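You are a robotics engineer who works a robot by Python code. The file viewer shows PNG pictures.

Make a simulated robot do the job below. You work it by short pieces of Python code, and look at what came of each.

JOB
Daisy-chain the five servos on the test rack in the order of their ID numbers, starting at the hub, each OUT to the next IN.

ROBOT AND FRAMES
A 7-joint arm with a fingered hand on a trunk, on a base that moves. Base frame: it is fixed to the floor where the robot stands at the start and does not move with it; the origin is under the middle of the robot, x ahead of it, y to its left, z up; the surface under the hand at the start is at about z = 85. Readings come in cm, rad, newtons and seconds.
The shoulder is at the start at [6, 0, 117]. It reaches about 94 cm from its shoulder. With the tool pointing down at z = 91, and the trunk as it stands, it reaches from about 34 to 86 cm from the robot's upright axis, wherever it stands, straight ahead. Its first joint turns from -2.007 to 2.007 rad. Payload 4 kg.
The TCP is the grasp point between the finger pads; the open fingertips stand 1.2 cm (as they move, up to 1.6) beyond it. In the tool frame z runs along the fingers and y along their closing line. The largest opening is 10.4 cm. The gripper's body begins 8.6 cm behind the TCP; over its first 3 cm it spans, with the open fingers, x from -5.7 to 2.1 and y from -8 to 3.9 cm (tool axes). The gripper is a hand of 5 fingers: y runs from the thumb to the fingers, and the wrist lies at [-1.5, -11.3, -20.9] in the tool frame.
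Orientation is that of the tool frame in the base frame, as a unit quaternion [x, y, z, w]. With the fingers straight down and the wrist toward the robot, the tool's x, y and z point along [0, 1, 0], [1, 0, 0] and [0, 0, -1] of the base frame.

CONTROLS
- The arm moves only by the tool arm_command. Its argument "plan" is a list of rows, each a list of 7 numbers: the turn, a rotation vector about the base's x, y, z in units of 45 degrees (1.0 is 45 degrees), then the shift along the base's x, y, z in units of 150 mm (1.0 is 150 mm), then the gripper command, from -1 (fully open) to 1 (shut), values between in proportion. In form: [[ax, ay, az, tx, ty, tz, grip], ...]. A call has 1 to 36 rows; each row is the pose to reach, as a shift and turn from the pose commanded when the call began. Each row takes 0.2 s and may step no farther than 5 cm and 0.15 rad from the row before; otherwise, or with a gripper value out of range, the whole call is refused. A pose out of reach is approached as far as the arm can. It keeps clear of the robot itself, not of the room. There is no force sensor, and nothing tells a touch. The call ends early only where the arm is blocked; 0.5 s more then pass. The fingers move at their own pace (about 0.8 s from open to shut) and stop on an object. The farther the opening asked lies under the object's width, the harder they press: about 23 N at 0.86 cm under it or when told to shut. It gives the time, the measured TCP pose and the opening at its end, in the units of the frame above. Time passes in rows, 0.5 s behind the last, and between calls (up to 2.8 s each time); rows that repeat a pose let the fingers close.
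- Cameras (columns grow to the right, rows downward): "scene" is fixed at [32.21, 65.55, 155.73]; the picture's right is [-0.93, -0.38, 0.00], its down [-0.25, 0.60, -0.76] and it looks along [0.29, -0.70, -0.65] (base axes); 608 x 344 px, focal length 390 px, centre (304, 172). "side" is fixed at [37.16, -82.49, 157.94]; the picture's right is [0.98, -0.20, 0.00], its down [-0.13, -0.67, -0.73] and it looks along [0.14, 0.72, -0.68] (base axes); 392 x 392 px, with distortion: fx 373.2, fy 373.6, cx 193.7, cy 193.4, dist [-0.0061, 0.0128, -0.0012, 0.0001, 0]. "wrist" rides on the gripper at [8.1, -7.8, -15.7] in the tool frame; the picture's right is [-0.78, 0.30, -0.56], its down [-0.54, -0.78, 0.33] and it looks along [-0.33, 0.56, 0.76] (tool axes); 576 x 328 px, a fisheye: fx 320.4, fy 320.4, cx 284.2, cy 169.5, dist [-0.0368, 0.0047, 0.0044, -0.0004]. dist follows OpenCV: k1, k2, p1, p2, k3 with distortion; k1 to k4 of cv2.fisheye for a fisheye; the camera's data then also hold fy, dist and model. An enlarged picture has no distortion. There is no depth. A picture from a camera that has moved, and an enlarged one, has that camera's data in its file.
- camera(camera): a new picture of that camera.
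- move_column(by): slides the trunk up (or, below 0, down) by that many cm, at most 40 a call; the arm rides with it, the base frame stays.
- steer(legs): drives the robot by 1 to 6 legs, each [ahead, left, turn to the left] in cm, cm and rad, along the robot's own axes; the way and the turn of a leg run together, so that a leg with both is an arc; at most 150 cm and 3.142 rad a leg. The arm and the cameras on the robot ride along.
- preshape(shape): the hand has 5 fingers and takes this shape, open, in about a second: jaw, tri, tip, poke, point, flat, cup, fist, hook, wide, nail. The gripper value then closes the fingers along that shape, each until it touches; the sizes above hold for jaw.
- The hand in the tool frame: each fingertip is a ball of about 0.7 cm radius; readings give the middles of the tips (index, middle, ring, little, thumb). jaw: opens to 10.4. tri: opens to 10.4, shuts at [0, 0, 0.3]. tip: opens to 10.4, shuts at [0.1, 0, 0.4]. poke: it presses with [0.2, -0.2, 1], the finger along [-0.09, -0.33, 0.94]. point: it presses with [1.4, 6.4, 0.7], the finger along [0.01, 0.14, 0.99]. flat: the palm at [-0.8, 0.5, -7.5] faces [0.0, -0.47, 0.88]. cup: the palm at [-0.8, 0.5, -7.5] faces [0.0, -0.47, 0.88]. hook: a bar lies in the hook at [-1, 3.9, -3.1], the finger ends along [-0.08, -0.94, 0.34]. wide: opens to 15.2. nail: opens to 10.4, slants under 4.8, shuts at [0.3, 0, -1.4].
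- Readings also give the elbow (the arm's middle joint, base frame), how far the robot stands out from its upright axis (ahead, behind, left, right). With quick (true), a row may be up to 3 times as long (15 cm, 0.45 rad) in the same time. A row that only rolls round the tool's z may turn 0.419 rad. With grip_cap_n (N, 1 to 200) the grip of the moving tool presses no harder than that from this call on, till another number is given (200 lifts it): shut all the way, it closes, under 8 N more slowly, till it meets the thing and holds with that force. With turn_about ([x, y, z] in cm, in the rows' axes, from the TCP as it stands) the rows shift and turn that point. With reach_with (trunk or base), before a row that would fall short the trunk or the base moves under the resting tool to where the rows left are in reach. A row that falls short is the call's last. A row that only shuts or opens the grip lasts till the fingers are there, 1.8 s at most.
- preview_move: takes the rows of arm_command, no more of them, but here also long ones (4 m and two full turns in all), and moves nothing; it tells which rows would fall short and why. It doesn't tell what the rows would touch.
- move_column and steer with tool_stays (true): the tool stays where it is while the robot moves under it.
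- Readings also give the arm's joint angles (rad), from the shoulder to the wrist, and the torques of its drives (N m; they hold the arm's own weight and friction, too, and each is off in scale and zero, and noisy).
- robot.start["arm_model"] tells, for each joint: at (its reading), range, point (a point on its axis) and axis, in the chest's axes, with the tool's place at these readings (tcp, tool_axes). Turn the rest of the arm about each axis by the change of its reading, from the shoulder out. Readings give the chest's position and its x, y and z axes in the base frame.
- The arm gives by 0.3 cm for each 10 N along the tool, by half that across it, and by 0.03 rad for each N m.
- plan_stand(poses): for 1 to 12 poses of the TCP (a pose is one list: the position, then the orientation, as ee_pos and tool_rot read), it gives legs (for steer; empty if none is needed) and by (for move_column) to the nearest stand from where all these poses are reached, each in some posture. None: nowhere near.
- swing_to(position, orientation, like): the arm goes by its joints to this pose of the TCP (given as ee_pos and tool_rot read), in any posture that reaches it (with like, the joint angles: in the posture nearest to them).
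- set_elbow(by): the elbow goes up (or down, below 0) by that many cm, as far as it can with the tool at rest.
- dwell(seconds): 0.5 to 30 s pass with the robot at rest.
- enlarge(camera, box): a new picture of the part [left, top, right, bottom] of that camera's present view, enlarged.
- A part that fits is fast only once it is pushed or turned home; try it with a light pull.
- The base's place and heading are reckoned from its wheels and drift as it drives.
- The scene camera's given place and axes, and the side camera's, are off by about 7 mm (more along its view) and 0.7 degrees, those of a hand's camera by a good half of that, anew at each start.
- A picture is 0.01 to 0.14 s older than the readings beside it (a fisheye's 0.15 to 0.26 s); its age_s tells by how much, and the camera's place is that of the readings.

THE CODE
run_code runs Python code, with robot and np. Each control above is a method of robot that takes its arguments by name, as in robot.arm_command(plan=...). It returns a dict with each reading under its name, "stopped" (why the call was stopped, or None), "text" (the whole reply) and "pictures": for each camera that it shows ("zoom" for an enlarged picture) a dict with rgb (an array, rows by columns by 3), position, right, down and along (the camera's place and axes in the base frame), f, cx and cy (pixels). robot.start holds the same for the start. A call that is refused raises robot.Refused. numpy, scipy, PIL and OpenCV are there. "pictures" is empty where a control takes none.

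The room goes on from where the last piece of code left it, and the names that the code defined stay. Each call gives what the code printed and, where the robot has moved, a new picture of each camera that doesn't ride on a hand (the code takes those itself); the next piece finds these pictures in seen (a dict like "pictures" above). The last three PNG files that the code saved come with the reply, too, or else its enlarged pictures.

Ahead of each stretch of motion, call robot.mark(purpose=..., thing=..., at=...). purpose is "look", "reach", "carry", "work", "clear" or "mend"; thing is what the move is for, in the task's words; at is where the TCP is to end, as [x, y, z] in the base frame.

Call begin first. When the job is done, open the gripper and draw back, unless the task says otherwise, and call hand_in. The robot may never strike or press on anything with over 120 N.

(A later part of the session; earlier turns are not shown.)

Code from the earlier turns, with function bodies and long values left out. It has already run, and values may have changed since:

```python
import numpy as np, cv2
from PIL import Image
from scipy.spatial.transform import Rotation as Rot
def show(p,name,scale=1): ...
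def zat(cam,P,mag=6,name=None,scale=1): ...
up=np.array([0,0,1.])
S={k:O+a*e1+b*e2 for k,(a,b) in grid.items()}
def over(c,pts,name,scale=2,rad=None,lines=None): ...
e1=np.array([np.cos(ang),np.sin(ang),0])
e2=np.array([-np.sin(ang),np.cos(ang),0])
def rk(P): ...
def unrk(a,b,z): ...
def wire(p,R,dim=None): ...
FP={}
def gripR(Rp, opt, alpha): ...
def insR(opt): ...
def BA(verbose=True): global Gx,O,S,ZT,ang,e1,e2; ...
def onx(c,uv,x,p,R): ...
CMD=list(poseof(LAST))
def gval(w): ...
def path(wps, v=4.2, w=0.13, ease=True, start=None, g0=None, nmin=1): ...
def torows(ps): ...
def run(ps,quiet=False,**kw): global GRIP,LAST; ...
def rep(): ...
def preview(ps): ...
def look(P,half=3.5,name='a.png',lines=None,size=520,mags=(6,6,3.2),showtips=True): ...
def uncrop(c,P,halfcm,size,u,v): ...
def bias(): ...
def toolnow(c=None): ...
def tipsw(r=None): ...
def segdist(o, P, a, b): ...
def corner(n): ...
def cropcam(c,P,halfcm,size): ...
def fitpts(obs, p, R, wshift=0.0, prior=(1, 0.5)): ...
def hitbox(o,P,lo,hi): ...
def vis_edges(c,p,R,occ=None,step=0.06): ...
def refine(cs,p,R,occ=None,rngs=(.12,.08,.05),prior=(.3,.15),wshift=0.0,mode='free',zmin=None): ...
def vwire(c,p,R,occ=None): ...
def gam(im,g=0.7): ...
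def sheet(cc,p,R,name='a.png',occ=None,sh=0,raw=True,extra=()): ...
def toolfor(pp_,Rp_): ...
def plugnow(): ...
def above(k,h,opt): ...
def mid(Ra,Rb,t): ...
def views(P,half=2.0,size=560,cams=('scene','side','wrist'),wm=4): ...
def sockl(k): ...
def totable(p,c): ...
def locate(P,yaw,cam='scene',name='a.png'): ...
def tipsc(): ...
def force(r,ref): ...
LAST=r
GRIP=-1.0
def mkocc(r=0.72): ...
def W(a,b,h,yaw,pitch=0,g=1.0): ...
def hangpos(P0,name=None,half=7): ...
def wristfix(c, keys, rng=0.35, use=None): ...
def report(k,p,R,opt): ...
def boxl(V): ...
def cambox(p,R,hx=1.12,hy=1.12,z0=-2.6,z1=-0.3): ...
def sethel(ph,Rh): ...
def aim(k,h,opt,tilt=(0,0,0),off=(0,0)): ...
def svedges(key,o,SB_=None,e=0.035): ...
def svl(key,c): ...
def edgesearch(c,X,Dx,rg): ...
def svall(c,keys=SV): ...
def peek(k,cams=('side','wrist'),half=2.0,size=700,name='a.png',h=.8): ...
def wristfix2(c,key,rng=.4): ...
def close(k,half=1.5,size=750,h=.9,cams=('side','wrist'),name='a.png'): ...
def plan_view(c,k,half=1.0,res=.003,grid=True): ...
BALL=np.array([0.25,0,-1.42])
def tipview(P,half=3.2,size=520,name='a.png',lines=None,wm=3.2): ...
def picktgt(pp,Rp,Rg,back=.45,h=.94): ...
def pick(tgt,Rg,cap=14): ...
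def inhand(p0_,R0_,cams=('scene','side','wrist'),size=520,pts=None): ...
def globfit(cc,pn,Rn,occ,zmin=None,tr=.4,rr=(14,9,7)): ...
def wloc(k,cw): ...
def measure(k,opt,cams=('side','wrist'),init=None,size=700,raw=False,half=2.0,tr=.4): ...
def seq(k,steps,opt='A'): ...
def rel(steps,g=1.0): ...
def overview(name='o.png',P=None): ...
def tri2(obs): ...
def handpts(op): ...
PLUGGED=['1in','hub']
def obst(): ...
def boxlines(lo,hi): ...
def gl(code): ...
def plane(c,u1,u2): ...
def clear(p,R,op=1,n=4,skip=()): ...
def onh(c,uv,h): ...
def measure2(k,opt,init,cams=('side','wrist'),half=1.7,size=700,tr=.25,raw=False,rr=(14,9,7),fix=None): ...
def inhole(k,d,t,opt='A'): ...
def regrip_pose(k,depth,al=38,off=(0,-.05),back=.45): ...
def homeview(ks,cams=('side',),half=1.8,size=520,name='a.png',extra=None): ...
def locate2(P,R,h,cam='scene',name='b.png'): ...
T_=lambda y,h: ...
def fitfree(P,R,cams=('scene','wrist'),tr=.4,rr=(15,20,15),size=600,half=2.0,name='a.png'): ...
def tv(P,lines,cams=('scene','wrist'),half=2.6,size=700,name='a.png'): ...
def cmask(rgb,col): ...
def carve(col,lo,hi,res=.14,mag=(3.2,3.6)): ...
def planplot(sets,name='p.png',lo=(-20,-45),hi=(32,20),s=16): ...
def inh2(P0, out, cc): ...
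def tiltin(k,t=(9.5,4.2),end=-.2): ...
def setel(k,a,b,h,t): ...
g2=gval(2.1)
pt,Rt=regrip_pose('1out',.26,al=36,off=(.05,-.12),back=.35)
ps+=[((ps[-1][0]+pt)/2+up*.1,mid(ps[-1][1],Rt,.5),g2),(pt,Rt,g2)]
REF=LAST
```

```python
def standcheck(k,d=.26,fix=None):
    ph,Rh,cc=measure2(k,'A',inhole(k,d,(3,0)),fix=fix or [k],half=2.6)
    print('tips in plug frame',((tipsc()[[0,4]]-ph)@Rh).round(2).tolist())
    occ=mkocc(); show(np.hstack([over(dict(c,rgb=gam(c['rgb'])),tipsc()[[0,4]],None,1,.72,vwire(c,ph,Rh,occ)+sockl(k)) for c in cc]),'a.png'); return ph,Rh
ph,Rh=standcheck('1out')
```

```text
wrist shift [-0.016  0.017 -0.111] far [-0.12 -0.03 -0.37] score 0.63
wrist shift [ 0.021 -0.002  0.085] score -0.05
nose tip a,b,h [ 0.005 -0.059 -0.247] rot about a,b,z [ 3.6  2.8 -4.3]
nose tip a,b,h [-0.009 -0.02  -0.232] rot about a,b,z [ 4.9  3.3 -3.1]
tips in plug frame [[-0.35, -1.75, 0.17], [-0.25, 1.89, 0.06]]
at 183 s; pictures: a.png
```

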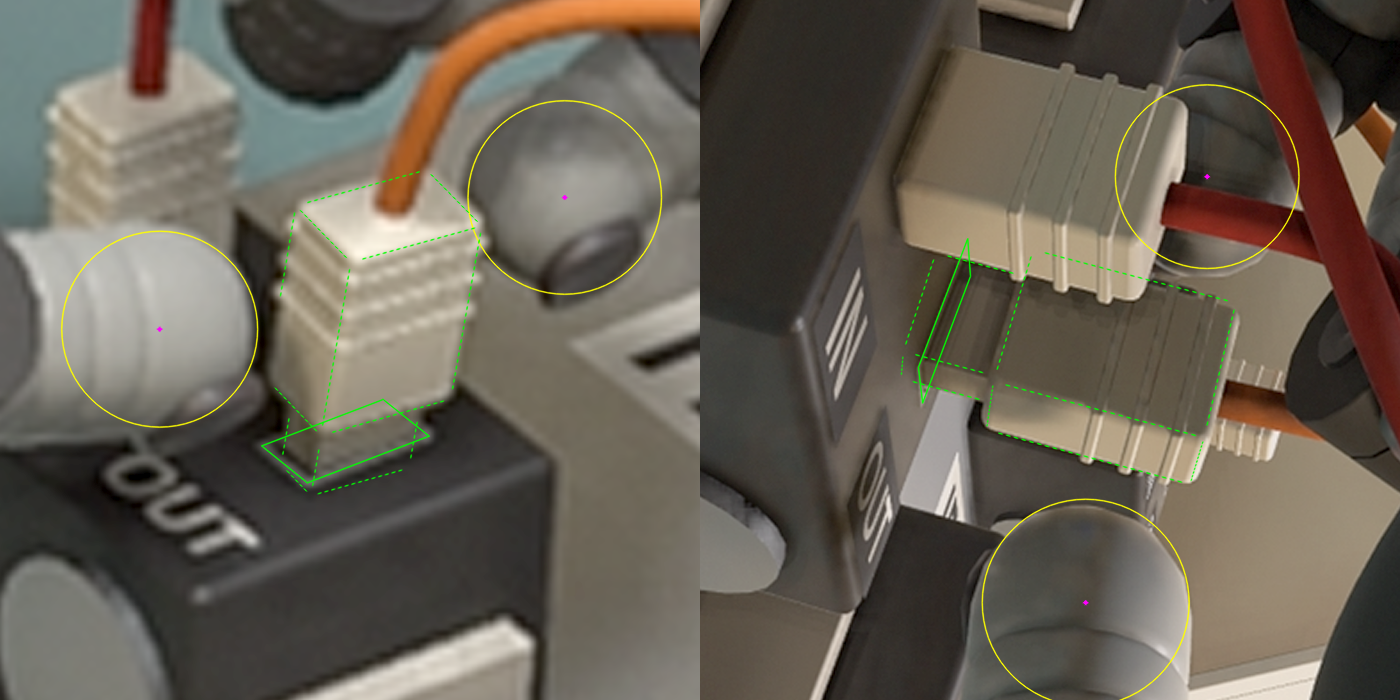

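```python
ps=rel([(0,-.12,.06)],g=GRIP)+rel([(0,-.12,.06),(-.06,0,-.2),(-.13,.08,-.55),(-.19,.12,-.9),(-.24,.14,-1.25),(-.28,.14,-1.55)])
run(ps,grip_cap_n=200); print(force(LAST,REF))
```

```text
t 185.6 tcp [ 0.04  -4.136 88.81 ] err [ 0.27  -0.274  0.795] rot [ 0.1  -0.63 -0.22] w 0.74 tips [0.31, 1.01, -1.45] [-0.07, -1.08, -1.72] 
 q [-0.55, 1.014, -0.101, 1.833, 1.494, -0.953, -1.477] tau [-1.83, -12.85, 5.38, -0.08, 0.74, 2.23, 0.39] elbow [-22.  10. 136.]
["joints allow a turn about the tool's z of: [5.411, -1.047]"]
[ 3.  -4.5 21.6]
at 186 s; pictures: scene, side
```

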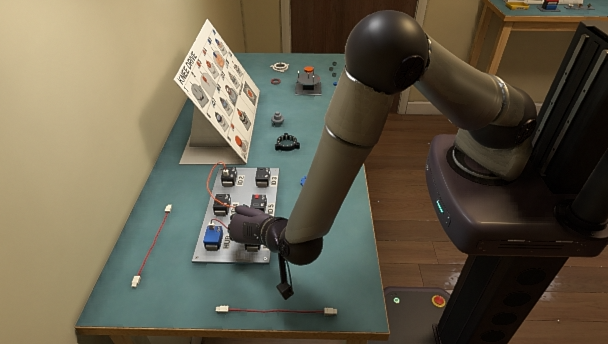

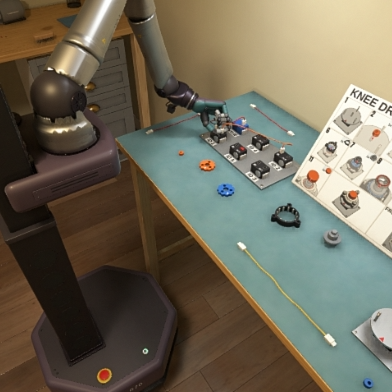

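```python
homeview(['1out'],cams=('side','wrist'),size=650)
```

```text
at 186 s; pictures: a.png
```

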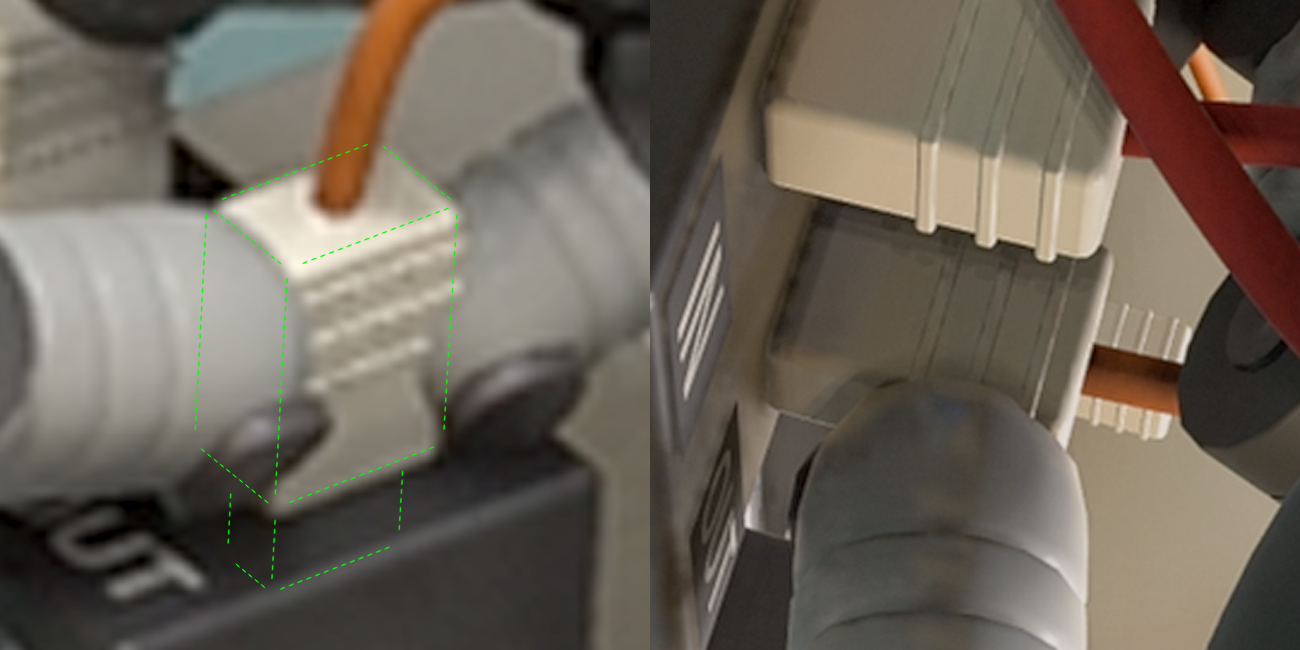

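```python
run(rel([(.1,-.04,.55),(.25,-.08,1.1),(.27,-.08,1.35)])); print(force(LAST,REF)); PLUGGED.append('1out')
```

```text
t 186.7 tcp [ 0.064 -4.157 89.15 ] err [ 0.024 -0.214 -0.215] rot [-0.12 -0.04  0.1 ] w 0.57 tips [0.4, 0.86, -1.37] [0.31, -1.09, -1.59] 
 q [-0.548, 0.993, -0.101, 1.845, 1.497, -0.948, -1.497] tau [-1.29, -25.76, -2.81, -2.46, -0.86, -1.46, 0.0] elbow [-22.   9. 136.]
["joints allow a turn about the tool's z of: [5.585, -0.873]"]
[ 3.6 -2.2 -9.1]
at 187 s; pictures: scene, side
```

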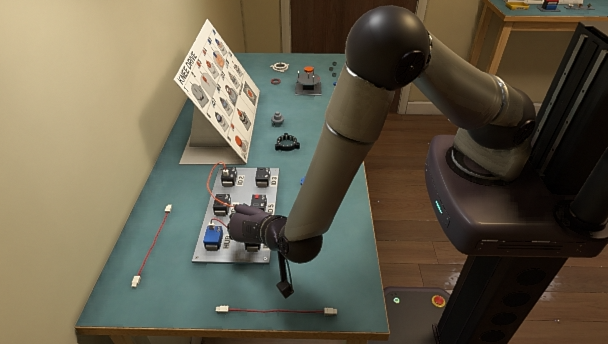

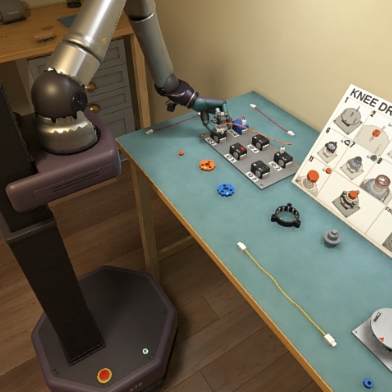

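```python
homeview(['1out','2in'],size=450,name='h.png')
G=carve('orange',(-2,-28,3),(18,0,12),res=.16,mag=(3.5,3.5)); planplot([G],lo=(-8,-32),hi=(24,6),s=24)
p_,R_=FP['red1b']; pp,Rp=locate2(p_,R_,.4,name='a.png')
p_,R_=FP['red1a']; c=cropcam(zat('scene',p_,6),p_,2,450)
show(np.hstack([np.array(Image.open('h.png')),np.array(Image.open('a.png').resize((450,450))),c['rgb']]),'h.png')
for al,tb in ((22,4),(28,4),(35,0),(40,0)):
    Ri=Rot.from_rotvec(np.radians(tb)*e2).as_matrix()@Rot.from_rotvec(np.radians(8 if tb else 0)*e1).as_matrix()@gripR(insR('A'),'A',al); print(al,clear(S['2out']+up*(1.5 if tb else 1.0)-Ri@BALL,Ri,0,4))
```

```text
plug [23.015  8.997 85.377] yaw 90.3 {'n': [189], 'med': 0.01, 'shift': array([0., 0., 0.])}
22 [(0.56, 'ID2', 'index'), (1.31, 'ID2h', 'thumb'), (1.35, 'p2in', 'index'), (1.59, 'p1out', 'cam')]
28 [(0.56, 'ID2', 'index'), (1.33, 'ID2h', 'thumb'), (1.35, 'p2in', 'index'), (1.62, 'ID2f', 'index')]
35 [(0.12, 'ID2', 'index'), (0.7, 'ID2h', 'thumb'), (1.18, 'ID2f', 'index'), (1.24, 'p2in', 'middle')]
40 [(0.13, 'ID2', 'index'), (0.71, 'ID2h', 'thumb'), (1.19, 'ID2f', 'index'), (1.35, 'p2in', 'index')]
at 187 s; pictures: p.png, a.png, h.png
```

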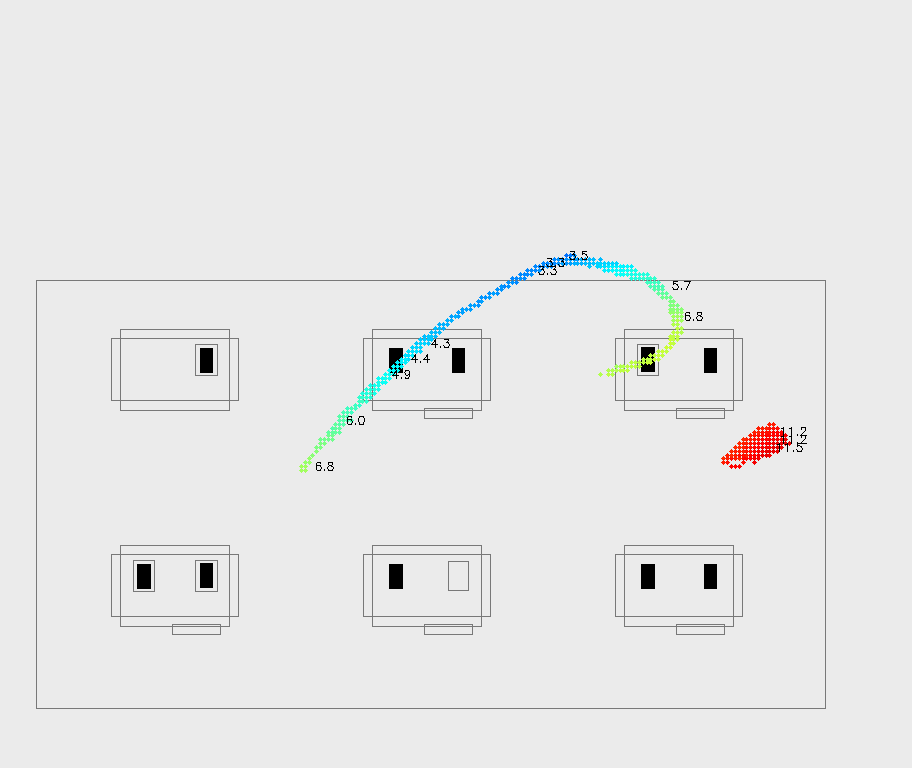

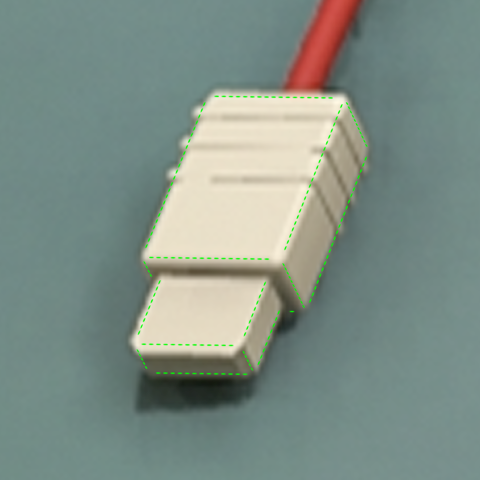

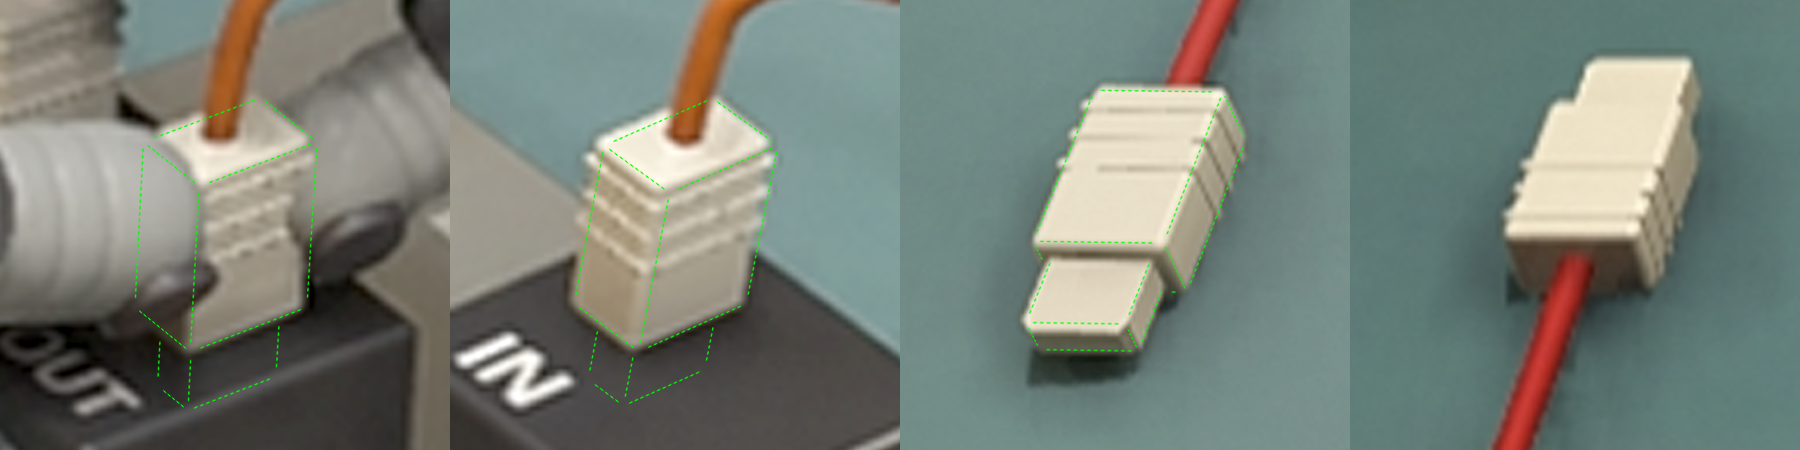

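```python
def release(k,w=2.2):
    p0_,R0_=CMD[0].copy(),CMD[1].copy(); g2=gval(w)
    robot.mark(purpose='clear',thing='plug in '+NAME[k],at=[float(x) for x in p0_+1.2*e2+3.5*up])
    run([(p0_-.1*up,R0_,g2),(p0_+.4*e2+.8*up,R0_,g2)],quiet=True); return p0_,R0_,g2
NAME={'1out':'ID1 OUT','2out':'ID2 OUT','3in':'ID3 IN','3out':'ID3 OUT','4in':'ID4 IN','4out':'ID4 OUT','5in':'ID5 IN'}
def grab(tgt,Rg,cap=6):
    return [(tgt+up*.45,Rg,GRIP),(tgt,Rg,GRIP)]
def closelift(tgt,Rg,cap=6):
    t2=tgt-up*.22
    run([(t2,Rg,GRIP),(t2,Rg,1.0),(t2+up*.3,Rg,1.0),(t2+up*1.0,Rg,1.0),(t2+up*1.9,Rg,1.0)],grip_cap_n=cap)
Rg=gripR(Rp,'A',30); g,tgt=picktgt(pp,Rp,Rg,.55,.85)
p0_,R0_,g2=release('1out')
robot.mark(purpose='reach',thing='red cable plug for ID2 OUT',at=[float(x) for x in tgt])
ps=path([(p0_+1.2*e2+4.2*up,mid(R0_,Rg,.08),g2),(unrk(8,4,ZT+12.5),mid(R0_,Rg,.45),g2),(unrk(19,9,ZT+8),mid(R0_,Rg,.88),g2),(tgt+up*3,Rg,g2),(tgt+up*1.2,Rg,g2)],v=3.8,w=.135)
print(len(ps),min(clear(p_,R_,1)[0] for p_,R_,_ in ps)); preview(ps)
run(ps+[(tgt+up*.45,Rg,g2),(tgt,Rg,g2)])
```

```text
14 (1.18, 'table', 'nails')
every row is in reach
fingertips at the last pose, as now bent (base frame): [[84.9, 35.0, 87.1], [83.7, 31.5, 89.7], [84.0, 29.8, 89.4], [84.4, 28.6, 89.3], [81.2, 33.4, 87.2]]
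t 191.8 tcp [23.031  8.997 84.48 ] err [0.016 0.056 0.008] rot [-0.08  0.18 -0.07] w 2.33 tips [0.27, 1.91, -1.45] [0.19, -1.88, -1.5] 
 q [0.363, 1.508, 0.918, 1.038, 2.173, -0.257, -2.585] tau [-0.68, -28.53, 7.59, -2.55, -0.12, 0.84, 0.06] elbow [-15. -19. 119.]
["joints allow a turn about the tool's z of: [1.396, -0.175]"]
at 192 s; pictures: scene, side
```

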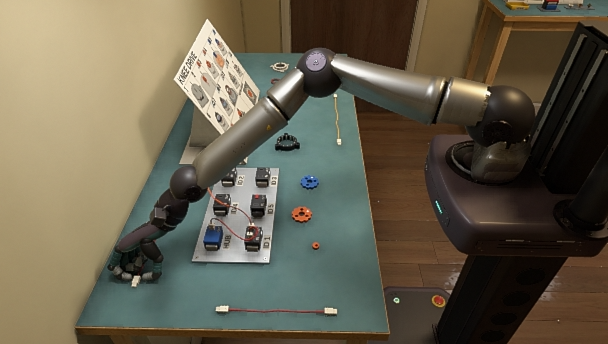

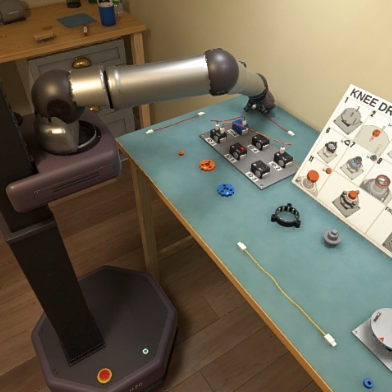

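```python
cc=tv(pp+up*.2,wire(pp,Rp),size=600)
```

```text
at 192 s; pictures: a.png
```

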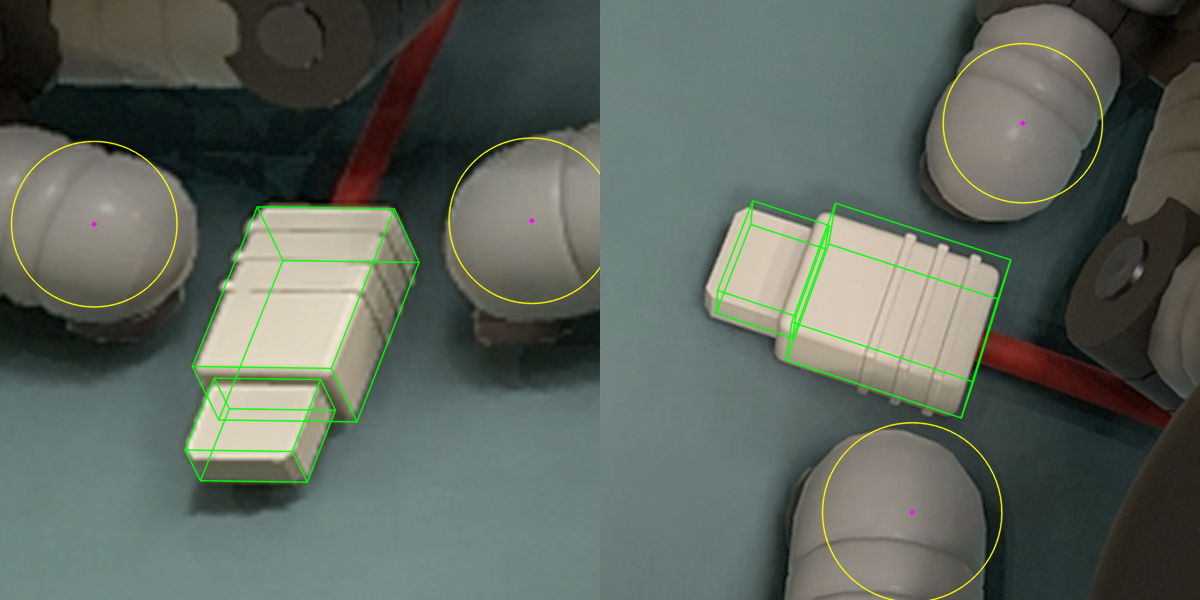

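```python
closelift(tgt,Rg,6)
if LAST['gripper_width']>.55:
    sethel(pp-.17*Rg[:,1]+(CMD[0]-tgt)-.05*up,Rp)
    pA,RA=aim('2out',.75,'A',tilt=(4,4,0),off=(-.05,-.2))
    ps=path([W(22,6,8,92,4),W(17.5,-5,13,100,25),W(12.3,-16.5,13,98,55),(pA+up*3.0-.8*e2+.2*e1,mid(W(0,0,0,98,55)[1],RA,.85),1.0),(pA,RA,1.0)],v=3.2,w=.11)
    print(len(ps),min(clear(p_,R_,0)[0] for p_,R_,_ in ps),np.degrees(np.arccos(-RA[2,2]))); preview(ps)
    robot.mark(purpose='carry',thing='red cable plug to ID2 OUT',at=[float(x) for x in pA])
    run(ps)
```

```text
t 193.4 tcp [22.973  8.848 86.3  ] err [-0.043 -0.093  0.148] rot [-0.13  0.04  0.07] w 0.7 tips [0.29, 1.01, -1.36] [0.27, -1.3, -1.49] 
 q [0.365, 1.463, 0.902, 1.063, 2.211, -0.26, -2.587] tau [-0.53, -27.56, 8.2, -2.78, -0.06, 0.7, -0.01] elbow [-15. -18. 121.]
["joints allow a turn about the tool's z of: [1.396, -0.175]"]
18 (1.53, 'p2in', 'index') 56.08745408387816
every row is in reach
fingertips at the last pose, as now bent (base frame): [[82.8, -0.1, 91.3], [80.7, 1.8, 94.6], [80.7, 1.5, 96.4], [80.7, 1.4, 97.6], [80.6, -0.9, 91.7]]
t 197.5 tcp [  9.269 -24.866  91.02 ] err [ 0.042 -0.105  0.133] rot [-0.   -0.08  0.32] w 0.66 tips [0.41, 0.93, -1.37] [0.27, -1.3, -1.49] 
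 q [0.169, 1.012, 0.155, 1.653, 1.054, -0.864, -1.803] tau [-0.65, -25.19, 0.43, -3.11, -0.69, -0.63, 0.09] elbow [-18. -11. 136.]
["joints allow a turn about the tool's z of: [2.618, -0.524]"]
at 198 s; pictures: scene, side
```

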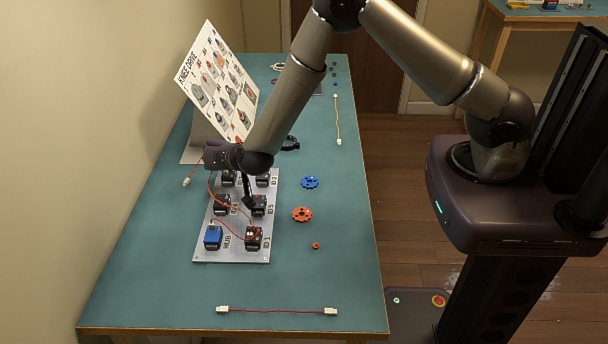

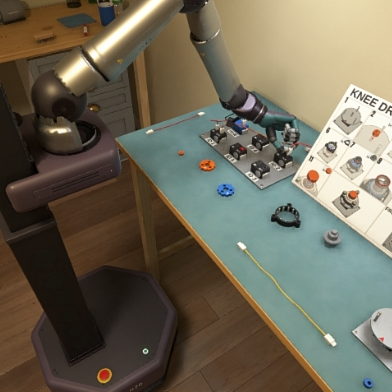

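```python
overview(P=unrk(11,-13,ZT+3))
if LAST['gripper_width']>.15: ph,Rh,cc=measure('2out','A',raw=True)
```

```text
wrist shift [-0.072 -0.028 -0.027] far [ 0.13  0.17 -0.07] score 0.82
wrist shift [-0.034 -0.038  0.006] score 0.39
nose tip a,b,h [-0.238 -0.042  0.889] rot about a,b,z [ 5.2  7.9 -1.3]
{'n': [139, 93], 'med': 0.005, 'shift': array([0., 0., 0.])} -0.785
nose tip a,b,h [-0.244 -0.046  0.908] rot about a,b,z [ 5.2  8.  -1.4]
at 198 s; pictures: o.png, a.png
```

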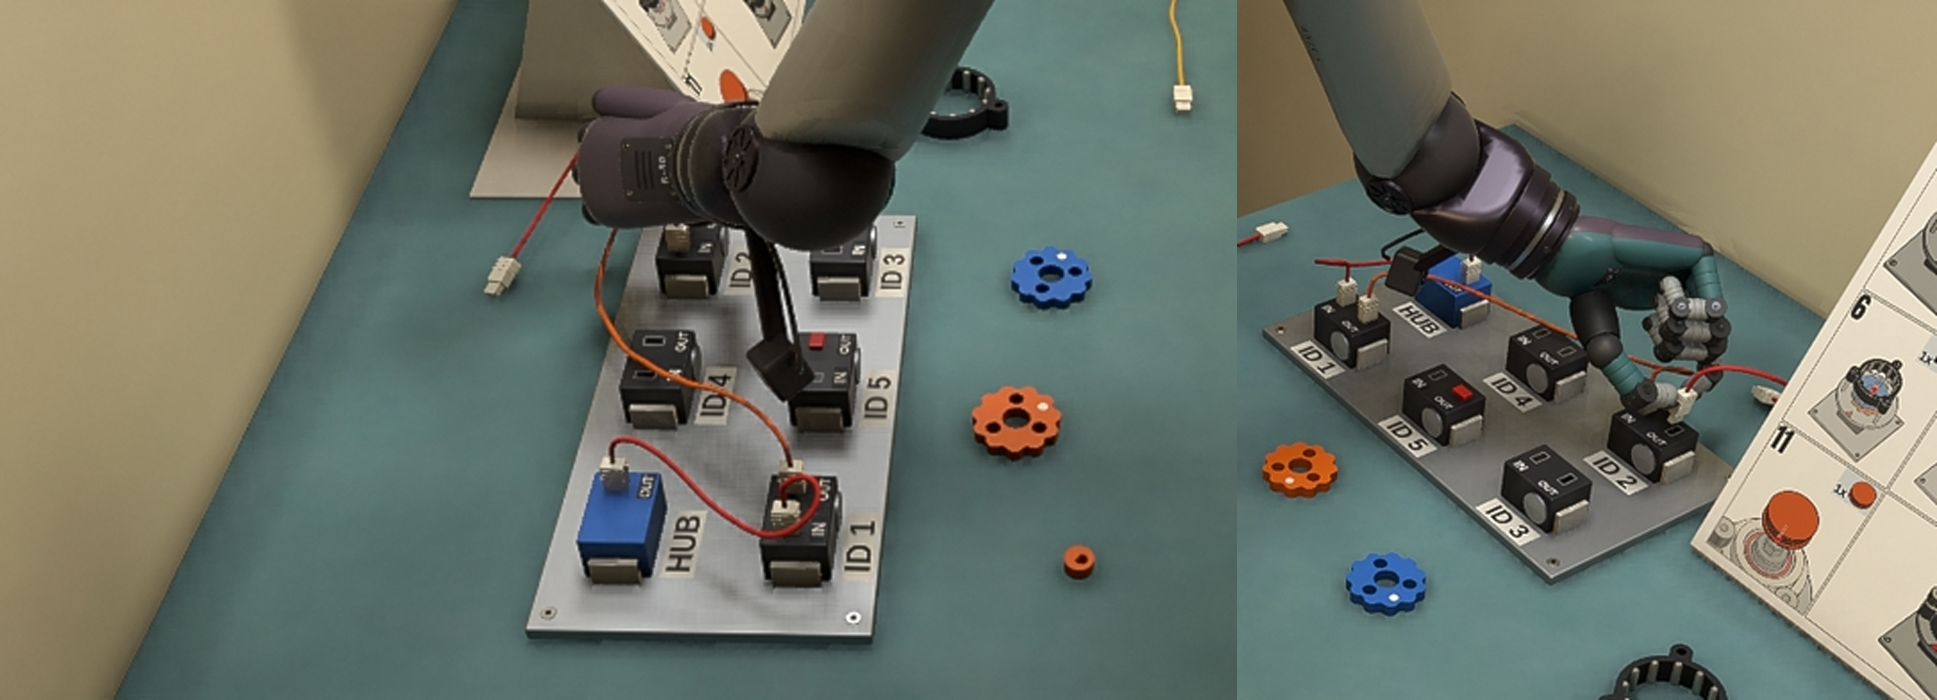

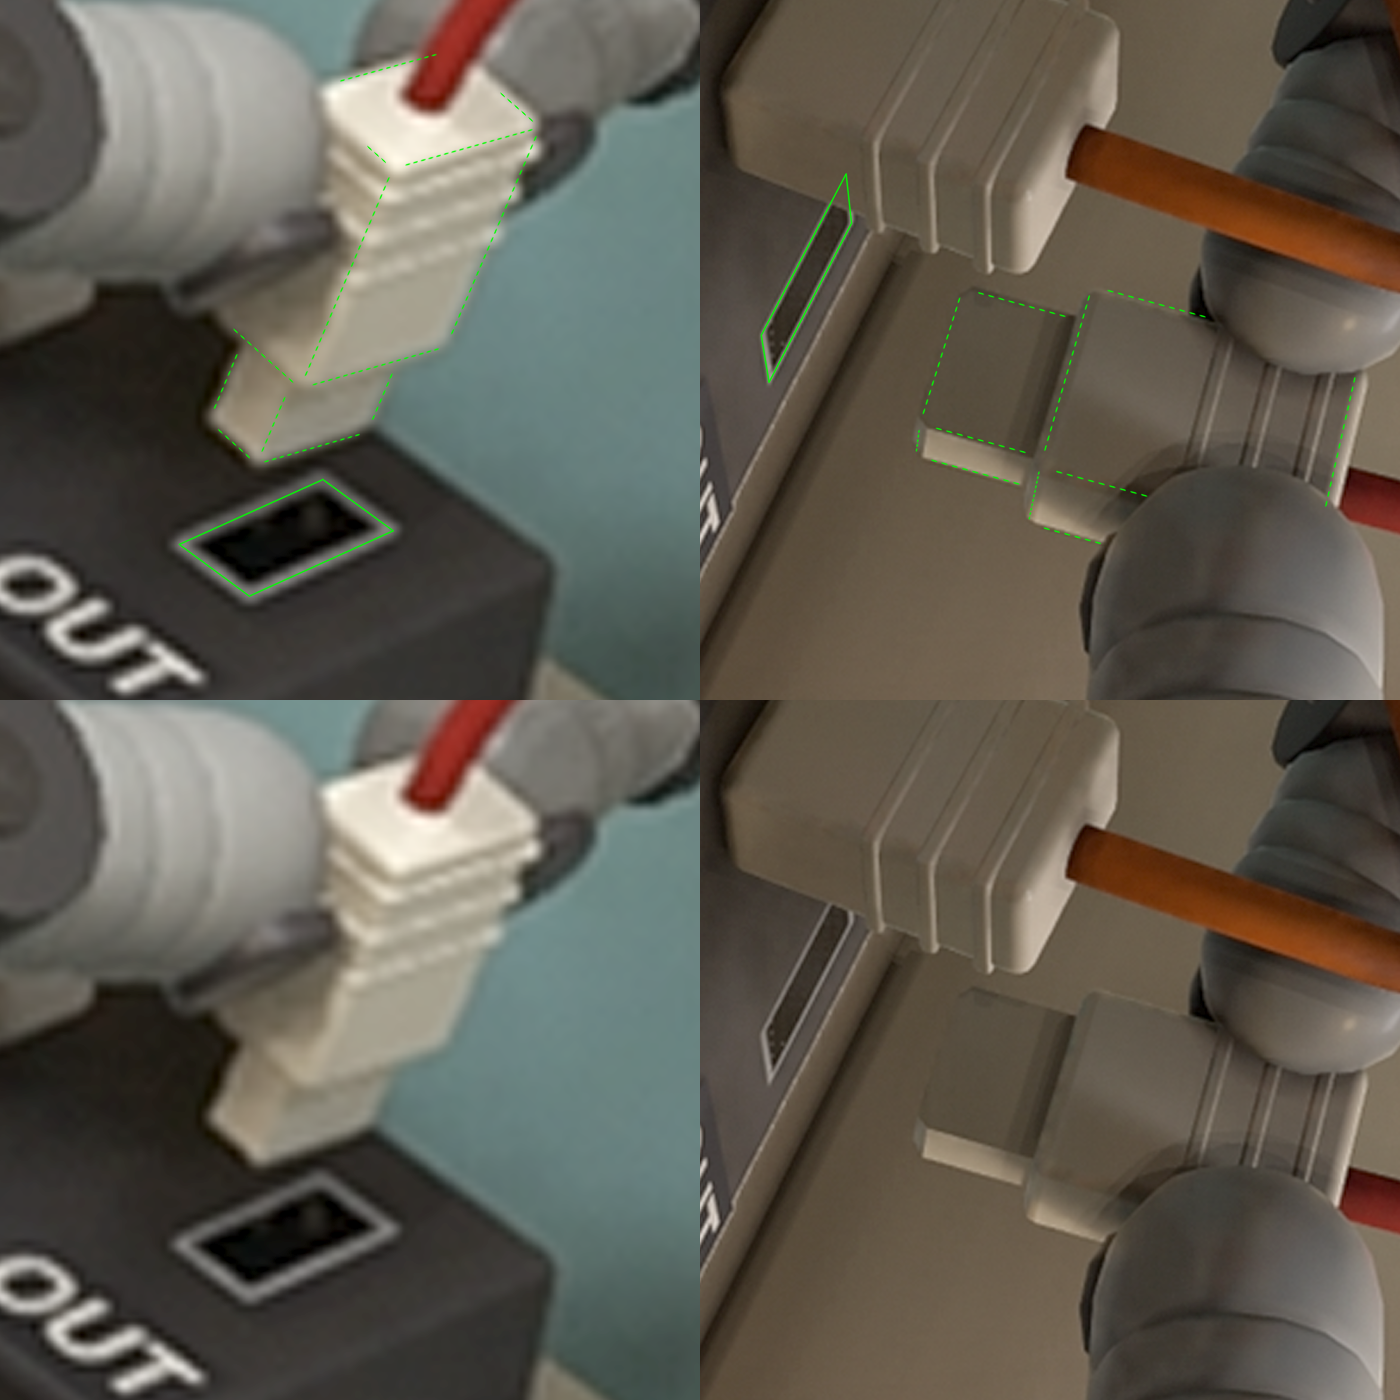

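```python
sethel(ph,Rh); REF=LAST
def tiltin(k,t=(8,2.5),end=-.2,a=.03,b=-.02):
    pn,Rn=plugnow(); rv=np.degrees(Rot.from_matrix(Rn@insR('A').T).as_rotvec()); t0=np.array([rv@e1,rv@e2,rv[2]]); t=np.array([*t,0.])
    ps=seq(k,[(a-.03,b,.55,t*.65+t0*.35),(a,b,.27,t),(a,b,.06,t),(a,b,-.08,t),(a,b,end,t)])
    print(clear(*ps[-1][:2],0,3),np.degrees(np.arccos(-ps[-1][1][2,2])))
    run(ps); print(force(LAST,REF))
robot.mark(purpose='work',thing='plug the red cable into ID2 OUT',at=[float(x) for x in aim('2out',-.2,'A')[0]])
tiltin('2out')
```

```text
[(0.92, 'ID2', 'index'), (1.29, 'p2in', 'thumb'), (1.42, 'ID2h', 'thumb')] 53.298844869346
t 199.0 tcp [  9.35  -24.769  89.88 ] err [-0.04   0.024  0.116] rot [-0.04  0.04  0.12] w 0.54 tips [0.4, 0.91, -1.3] [0.27, -1.3, -1.49] 
 q [0.197, 1.031, 0.162, 1.686, 0.899, -0.88, -1.602] tau [-0.67, -22.03, 1.01, -2.85, -0.26, -0.32, 0.11] elbow [-18. -12. 135.]
["joints allow a turn about the tool's z of: [5.236, -0.524]"]
[-3.   1.   6.4]
at 199 s; pictures: scene, side
```

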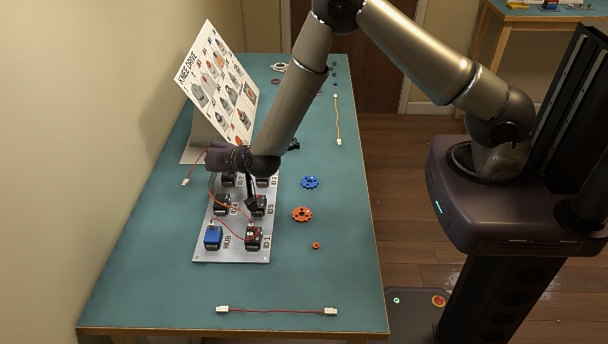

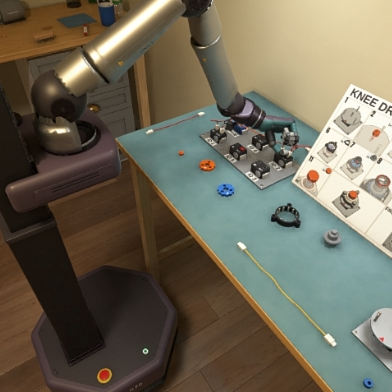

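```python
ph,Rh,cc=measure2('2out','A',inhole('2out',.08,(9,3)),raw=True,fix=['2out'])
```

```text
wrist shift [-0.114 -0.058 -0.014] far [ 0.09  0.12 -0.03] score 0.82
wrist shift [-0.01  -0.01  -0.005] score 0.16
nose tip a,b,h [ 0.019 -0.014 -0.115] rot about a,b,z [ 7.3  3.9 -0.2]
nose tip a,b,h [ 0.011 -0.009 -0.098] rot about a,b,z [ 7.7  4.3 -0.3]
at 200 s; pictures: a.png
```

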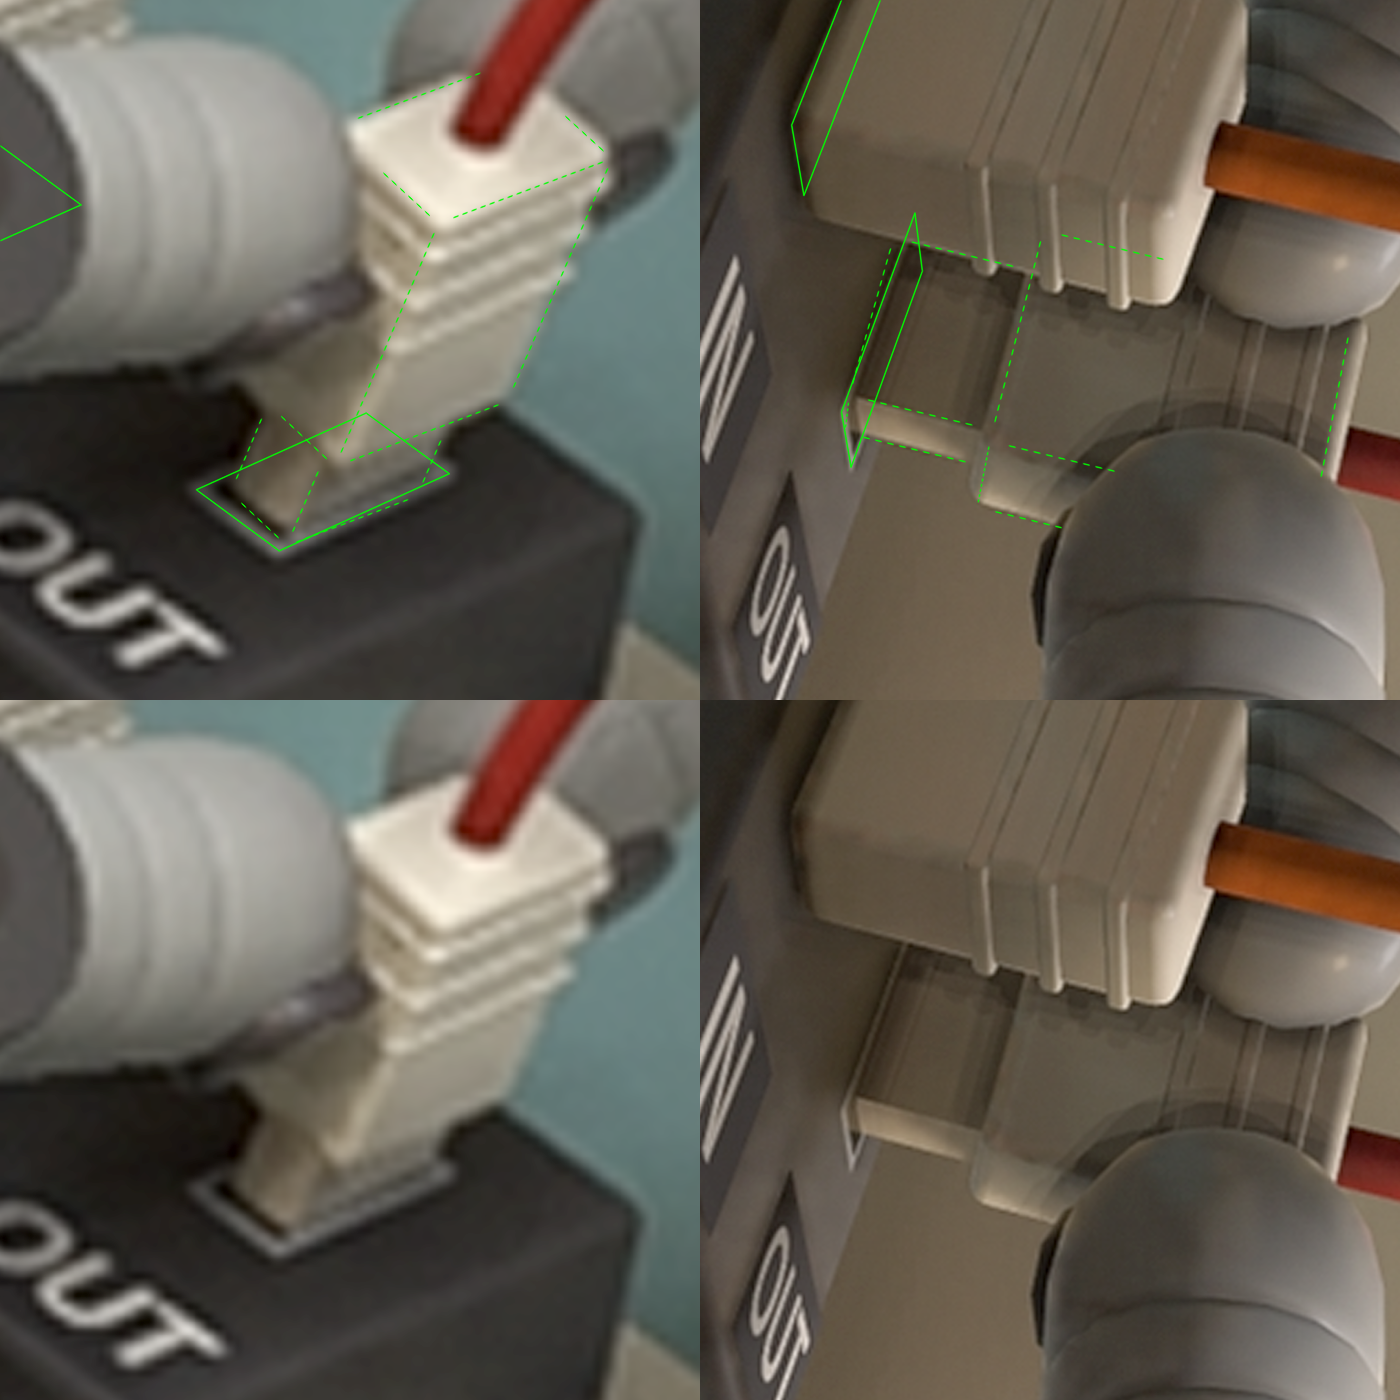

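```python
run(rel([(-.06,.06,-.1),(-.15,.11,-.23),(-.22,.14,-.36)]),grip_cap_n=10); print(force(LAST,REF))
```

```text
t 200.7 tcp [  9.267 -24.543  89.73 ] err [0.097 0.11  0.326] rot [ 0.07 -0.15  0.02] w 0.54 tips [0.4, 0.91, -1.3] [0.18, -1.23, -1.59] 
 q [0.195, 1.037, 0.161, 1.688, 0.892, -0.887, -1.592] tau [-0.46, -18.86, 0.9, -1.49, 0.37, 0.14, 0.1] elbow [-18. -12. 135.]
["joints allow a turn about the tool's z of: [5.236, -0.524]"]
[-2.7  1.6 11.5]
at 201 s; pictures: scene, side
```

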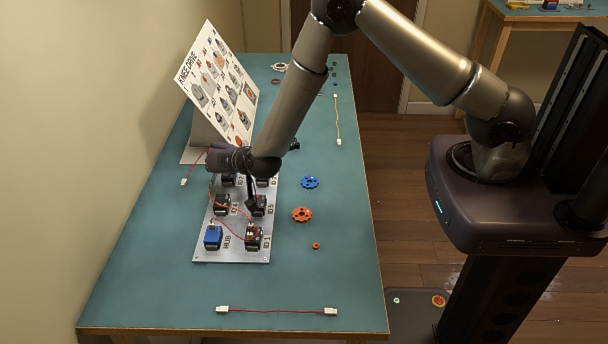

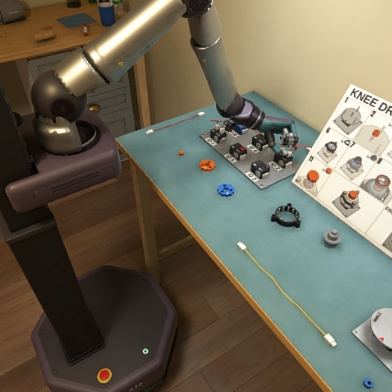

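```python
ph,Rh,cc=measure2('2out','A',inhole('2out',.24,(4,1)),raw=True,fix=['2out'])
```

```text
wrist shift [-0.128 -0.029 -0.178] far [-0.04 -0.02 -0.08] score 0.79
wrist shift [0.009 0.009 0.002] score 0.12
nose tip a,b,h [-0.016  0.    -0.142] rot about a,b,z [8.7 1.1 0.3]
nose tip a,b,h [-0.02   0.001 -0.151] rot about a,b,z [ 8.6  1.7 -0.4]
at 201 s; pictures: a.png
```

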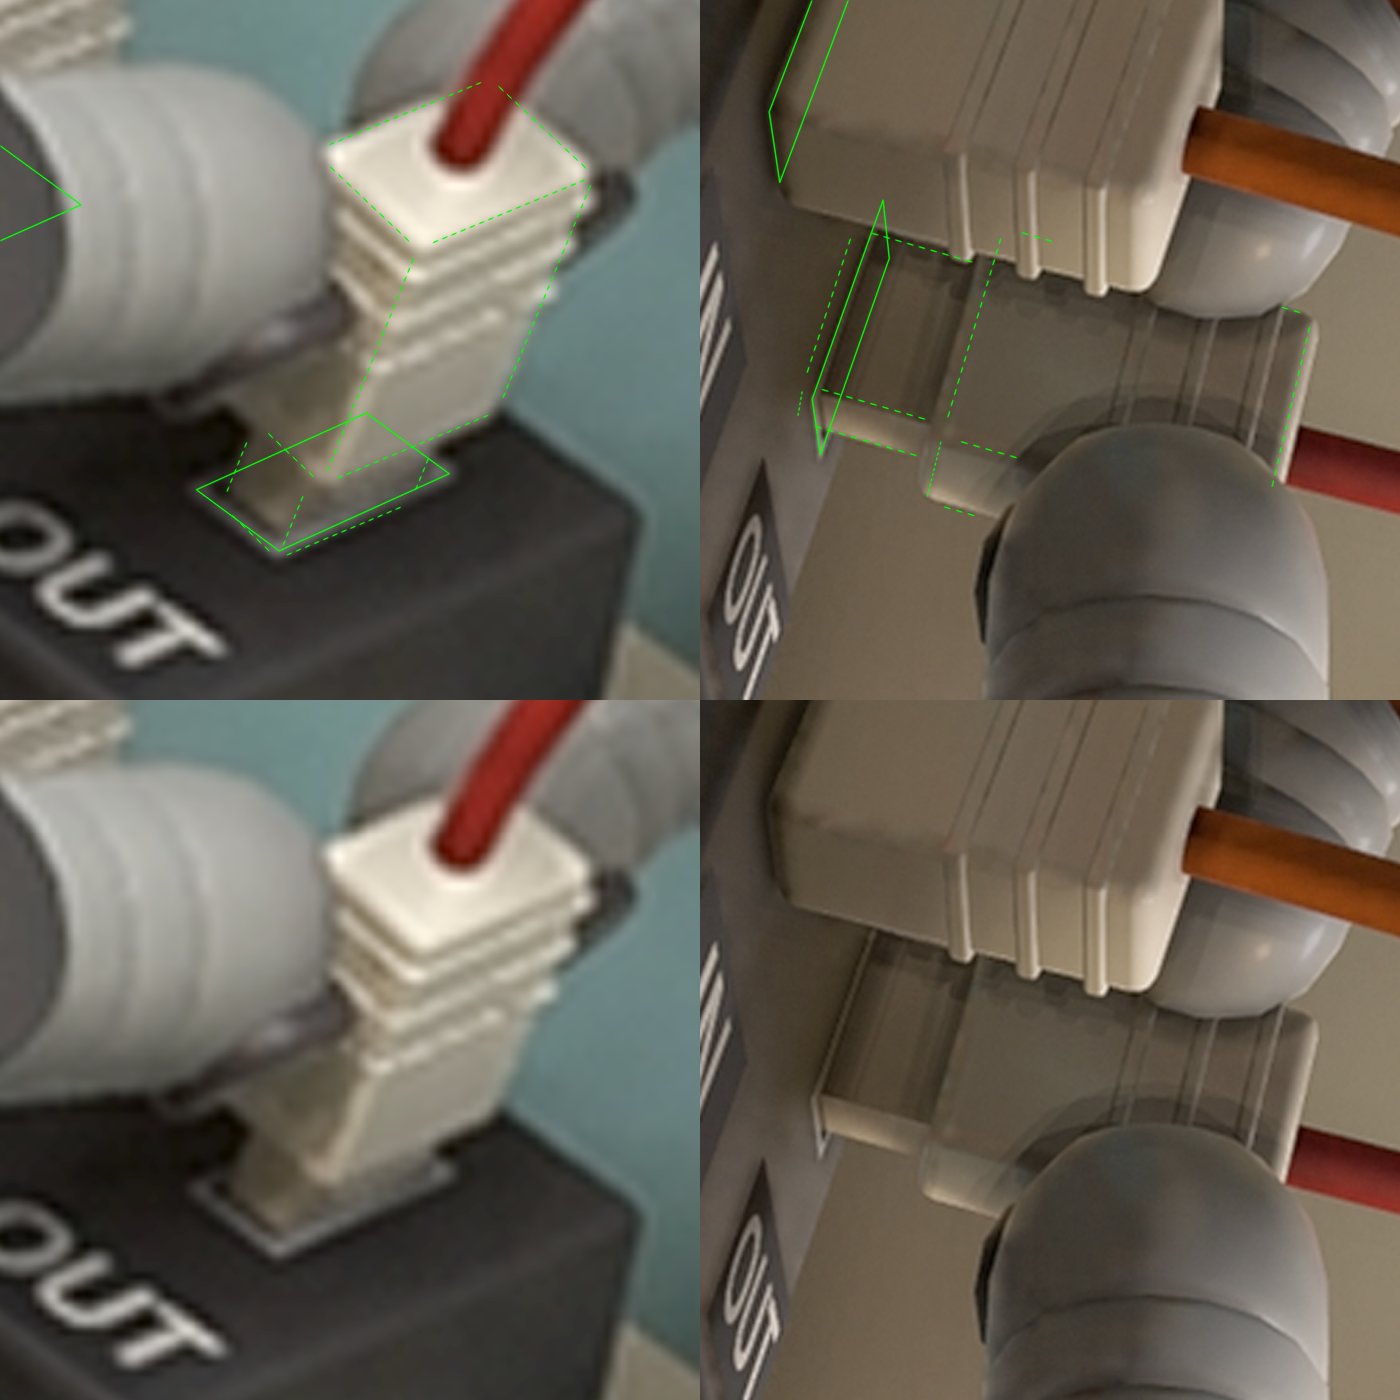

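```python
run(rel([(.04,-.03,-.06),(.14,-.03,-.18),(-.06,0,-.3)]),grip_cap_n=15); print(force(LAST,REF))
```

```text
t 201.5 tcp [  9.301 -24.621  89.55 ] err [0.19  0.032 0.446] rot [ 0.07 -0.15  0.02] w 0.5 tips [0.32, 0.86, -1.28] [0.0, -1.32, -1.46] 
 q [0.195, 1.04, 0.161, 1.684, 0.892, -0.887, -1.592] tau [-0.48, -17.78, 0.9, -0.84, 0.31, 0.2, 0.16] elbow [-18. -12. 135.]
["joints allow a turn about the tool's z of: [5.236, -0.524]"]
[-2.3  1.6 13. ]
at 202 s; pictures: scene, side
```

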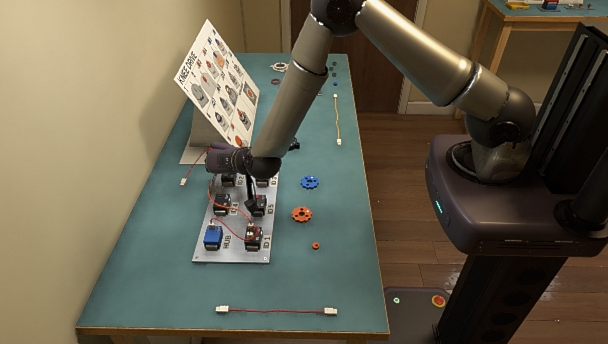

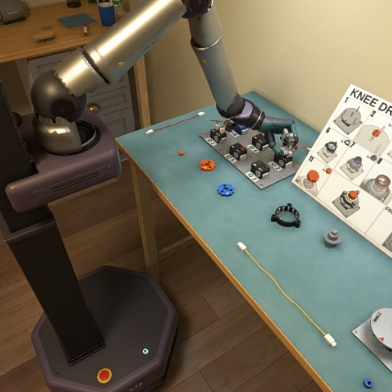

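```python
ph,Rh,cc=measure2('2out','A',inhole('2out',.27,(8,1)),raw=True,fix=['2out'])
```

```text
wrist shift [-0.149 -0.053 -0.125] far [-0.01  0.02 -0.11] score 0.8
wrist shift [-0.02  -0.026  0.014] score 0.08
nose tip a,b,h [-0.029  0.011 -0.26 ] rot about a,b,z [ 8.   4.7 -0.1]
nose tip a,b,h [-0.023  0.009 -0.235] rot about a,b,z [ 8.5  4.4 -0.7]
at 202 s; pictures: a.png
```

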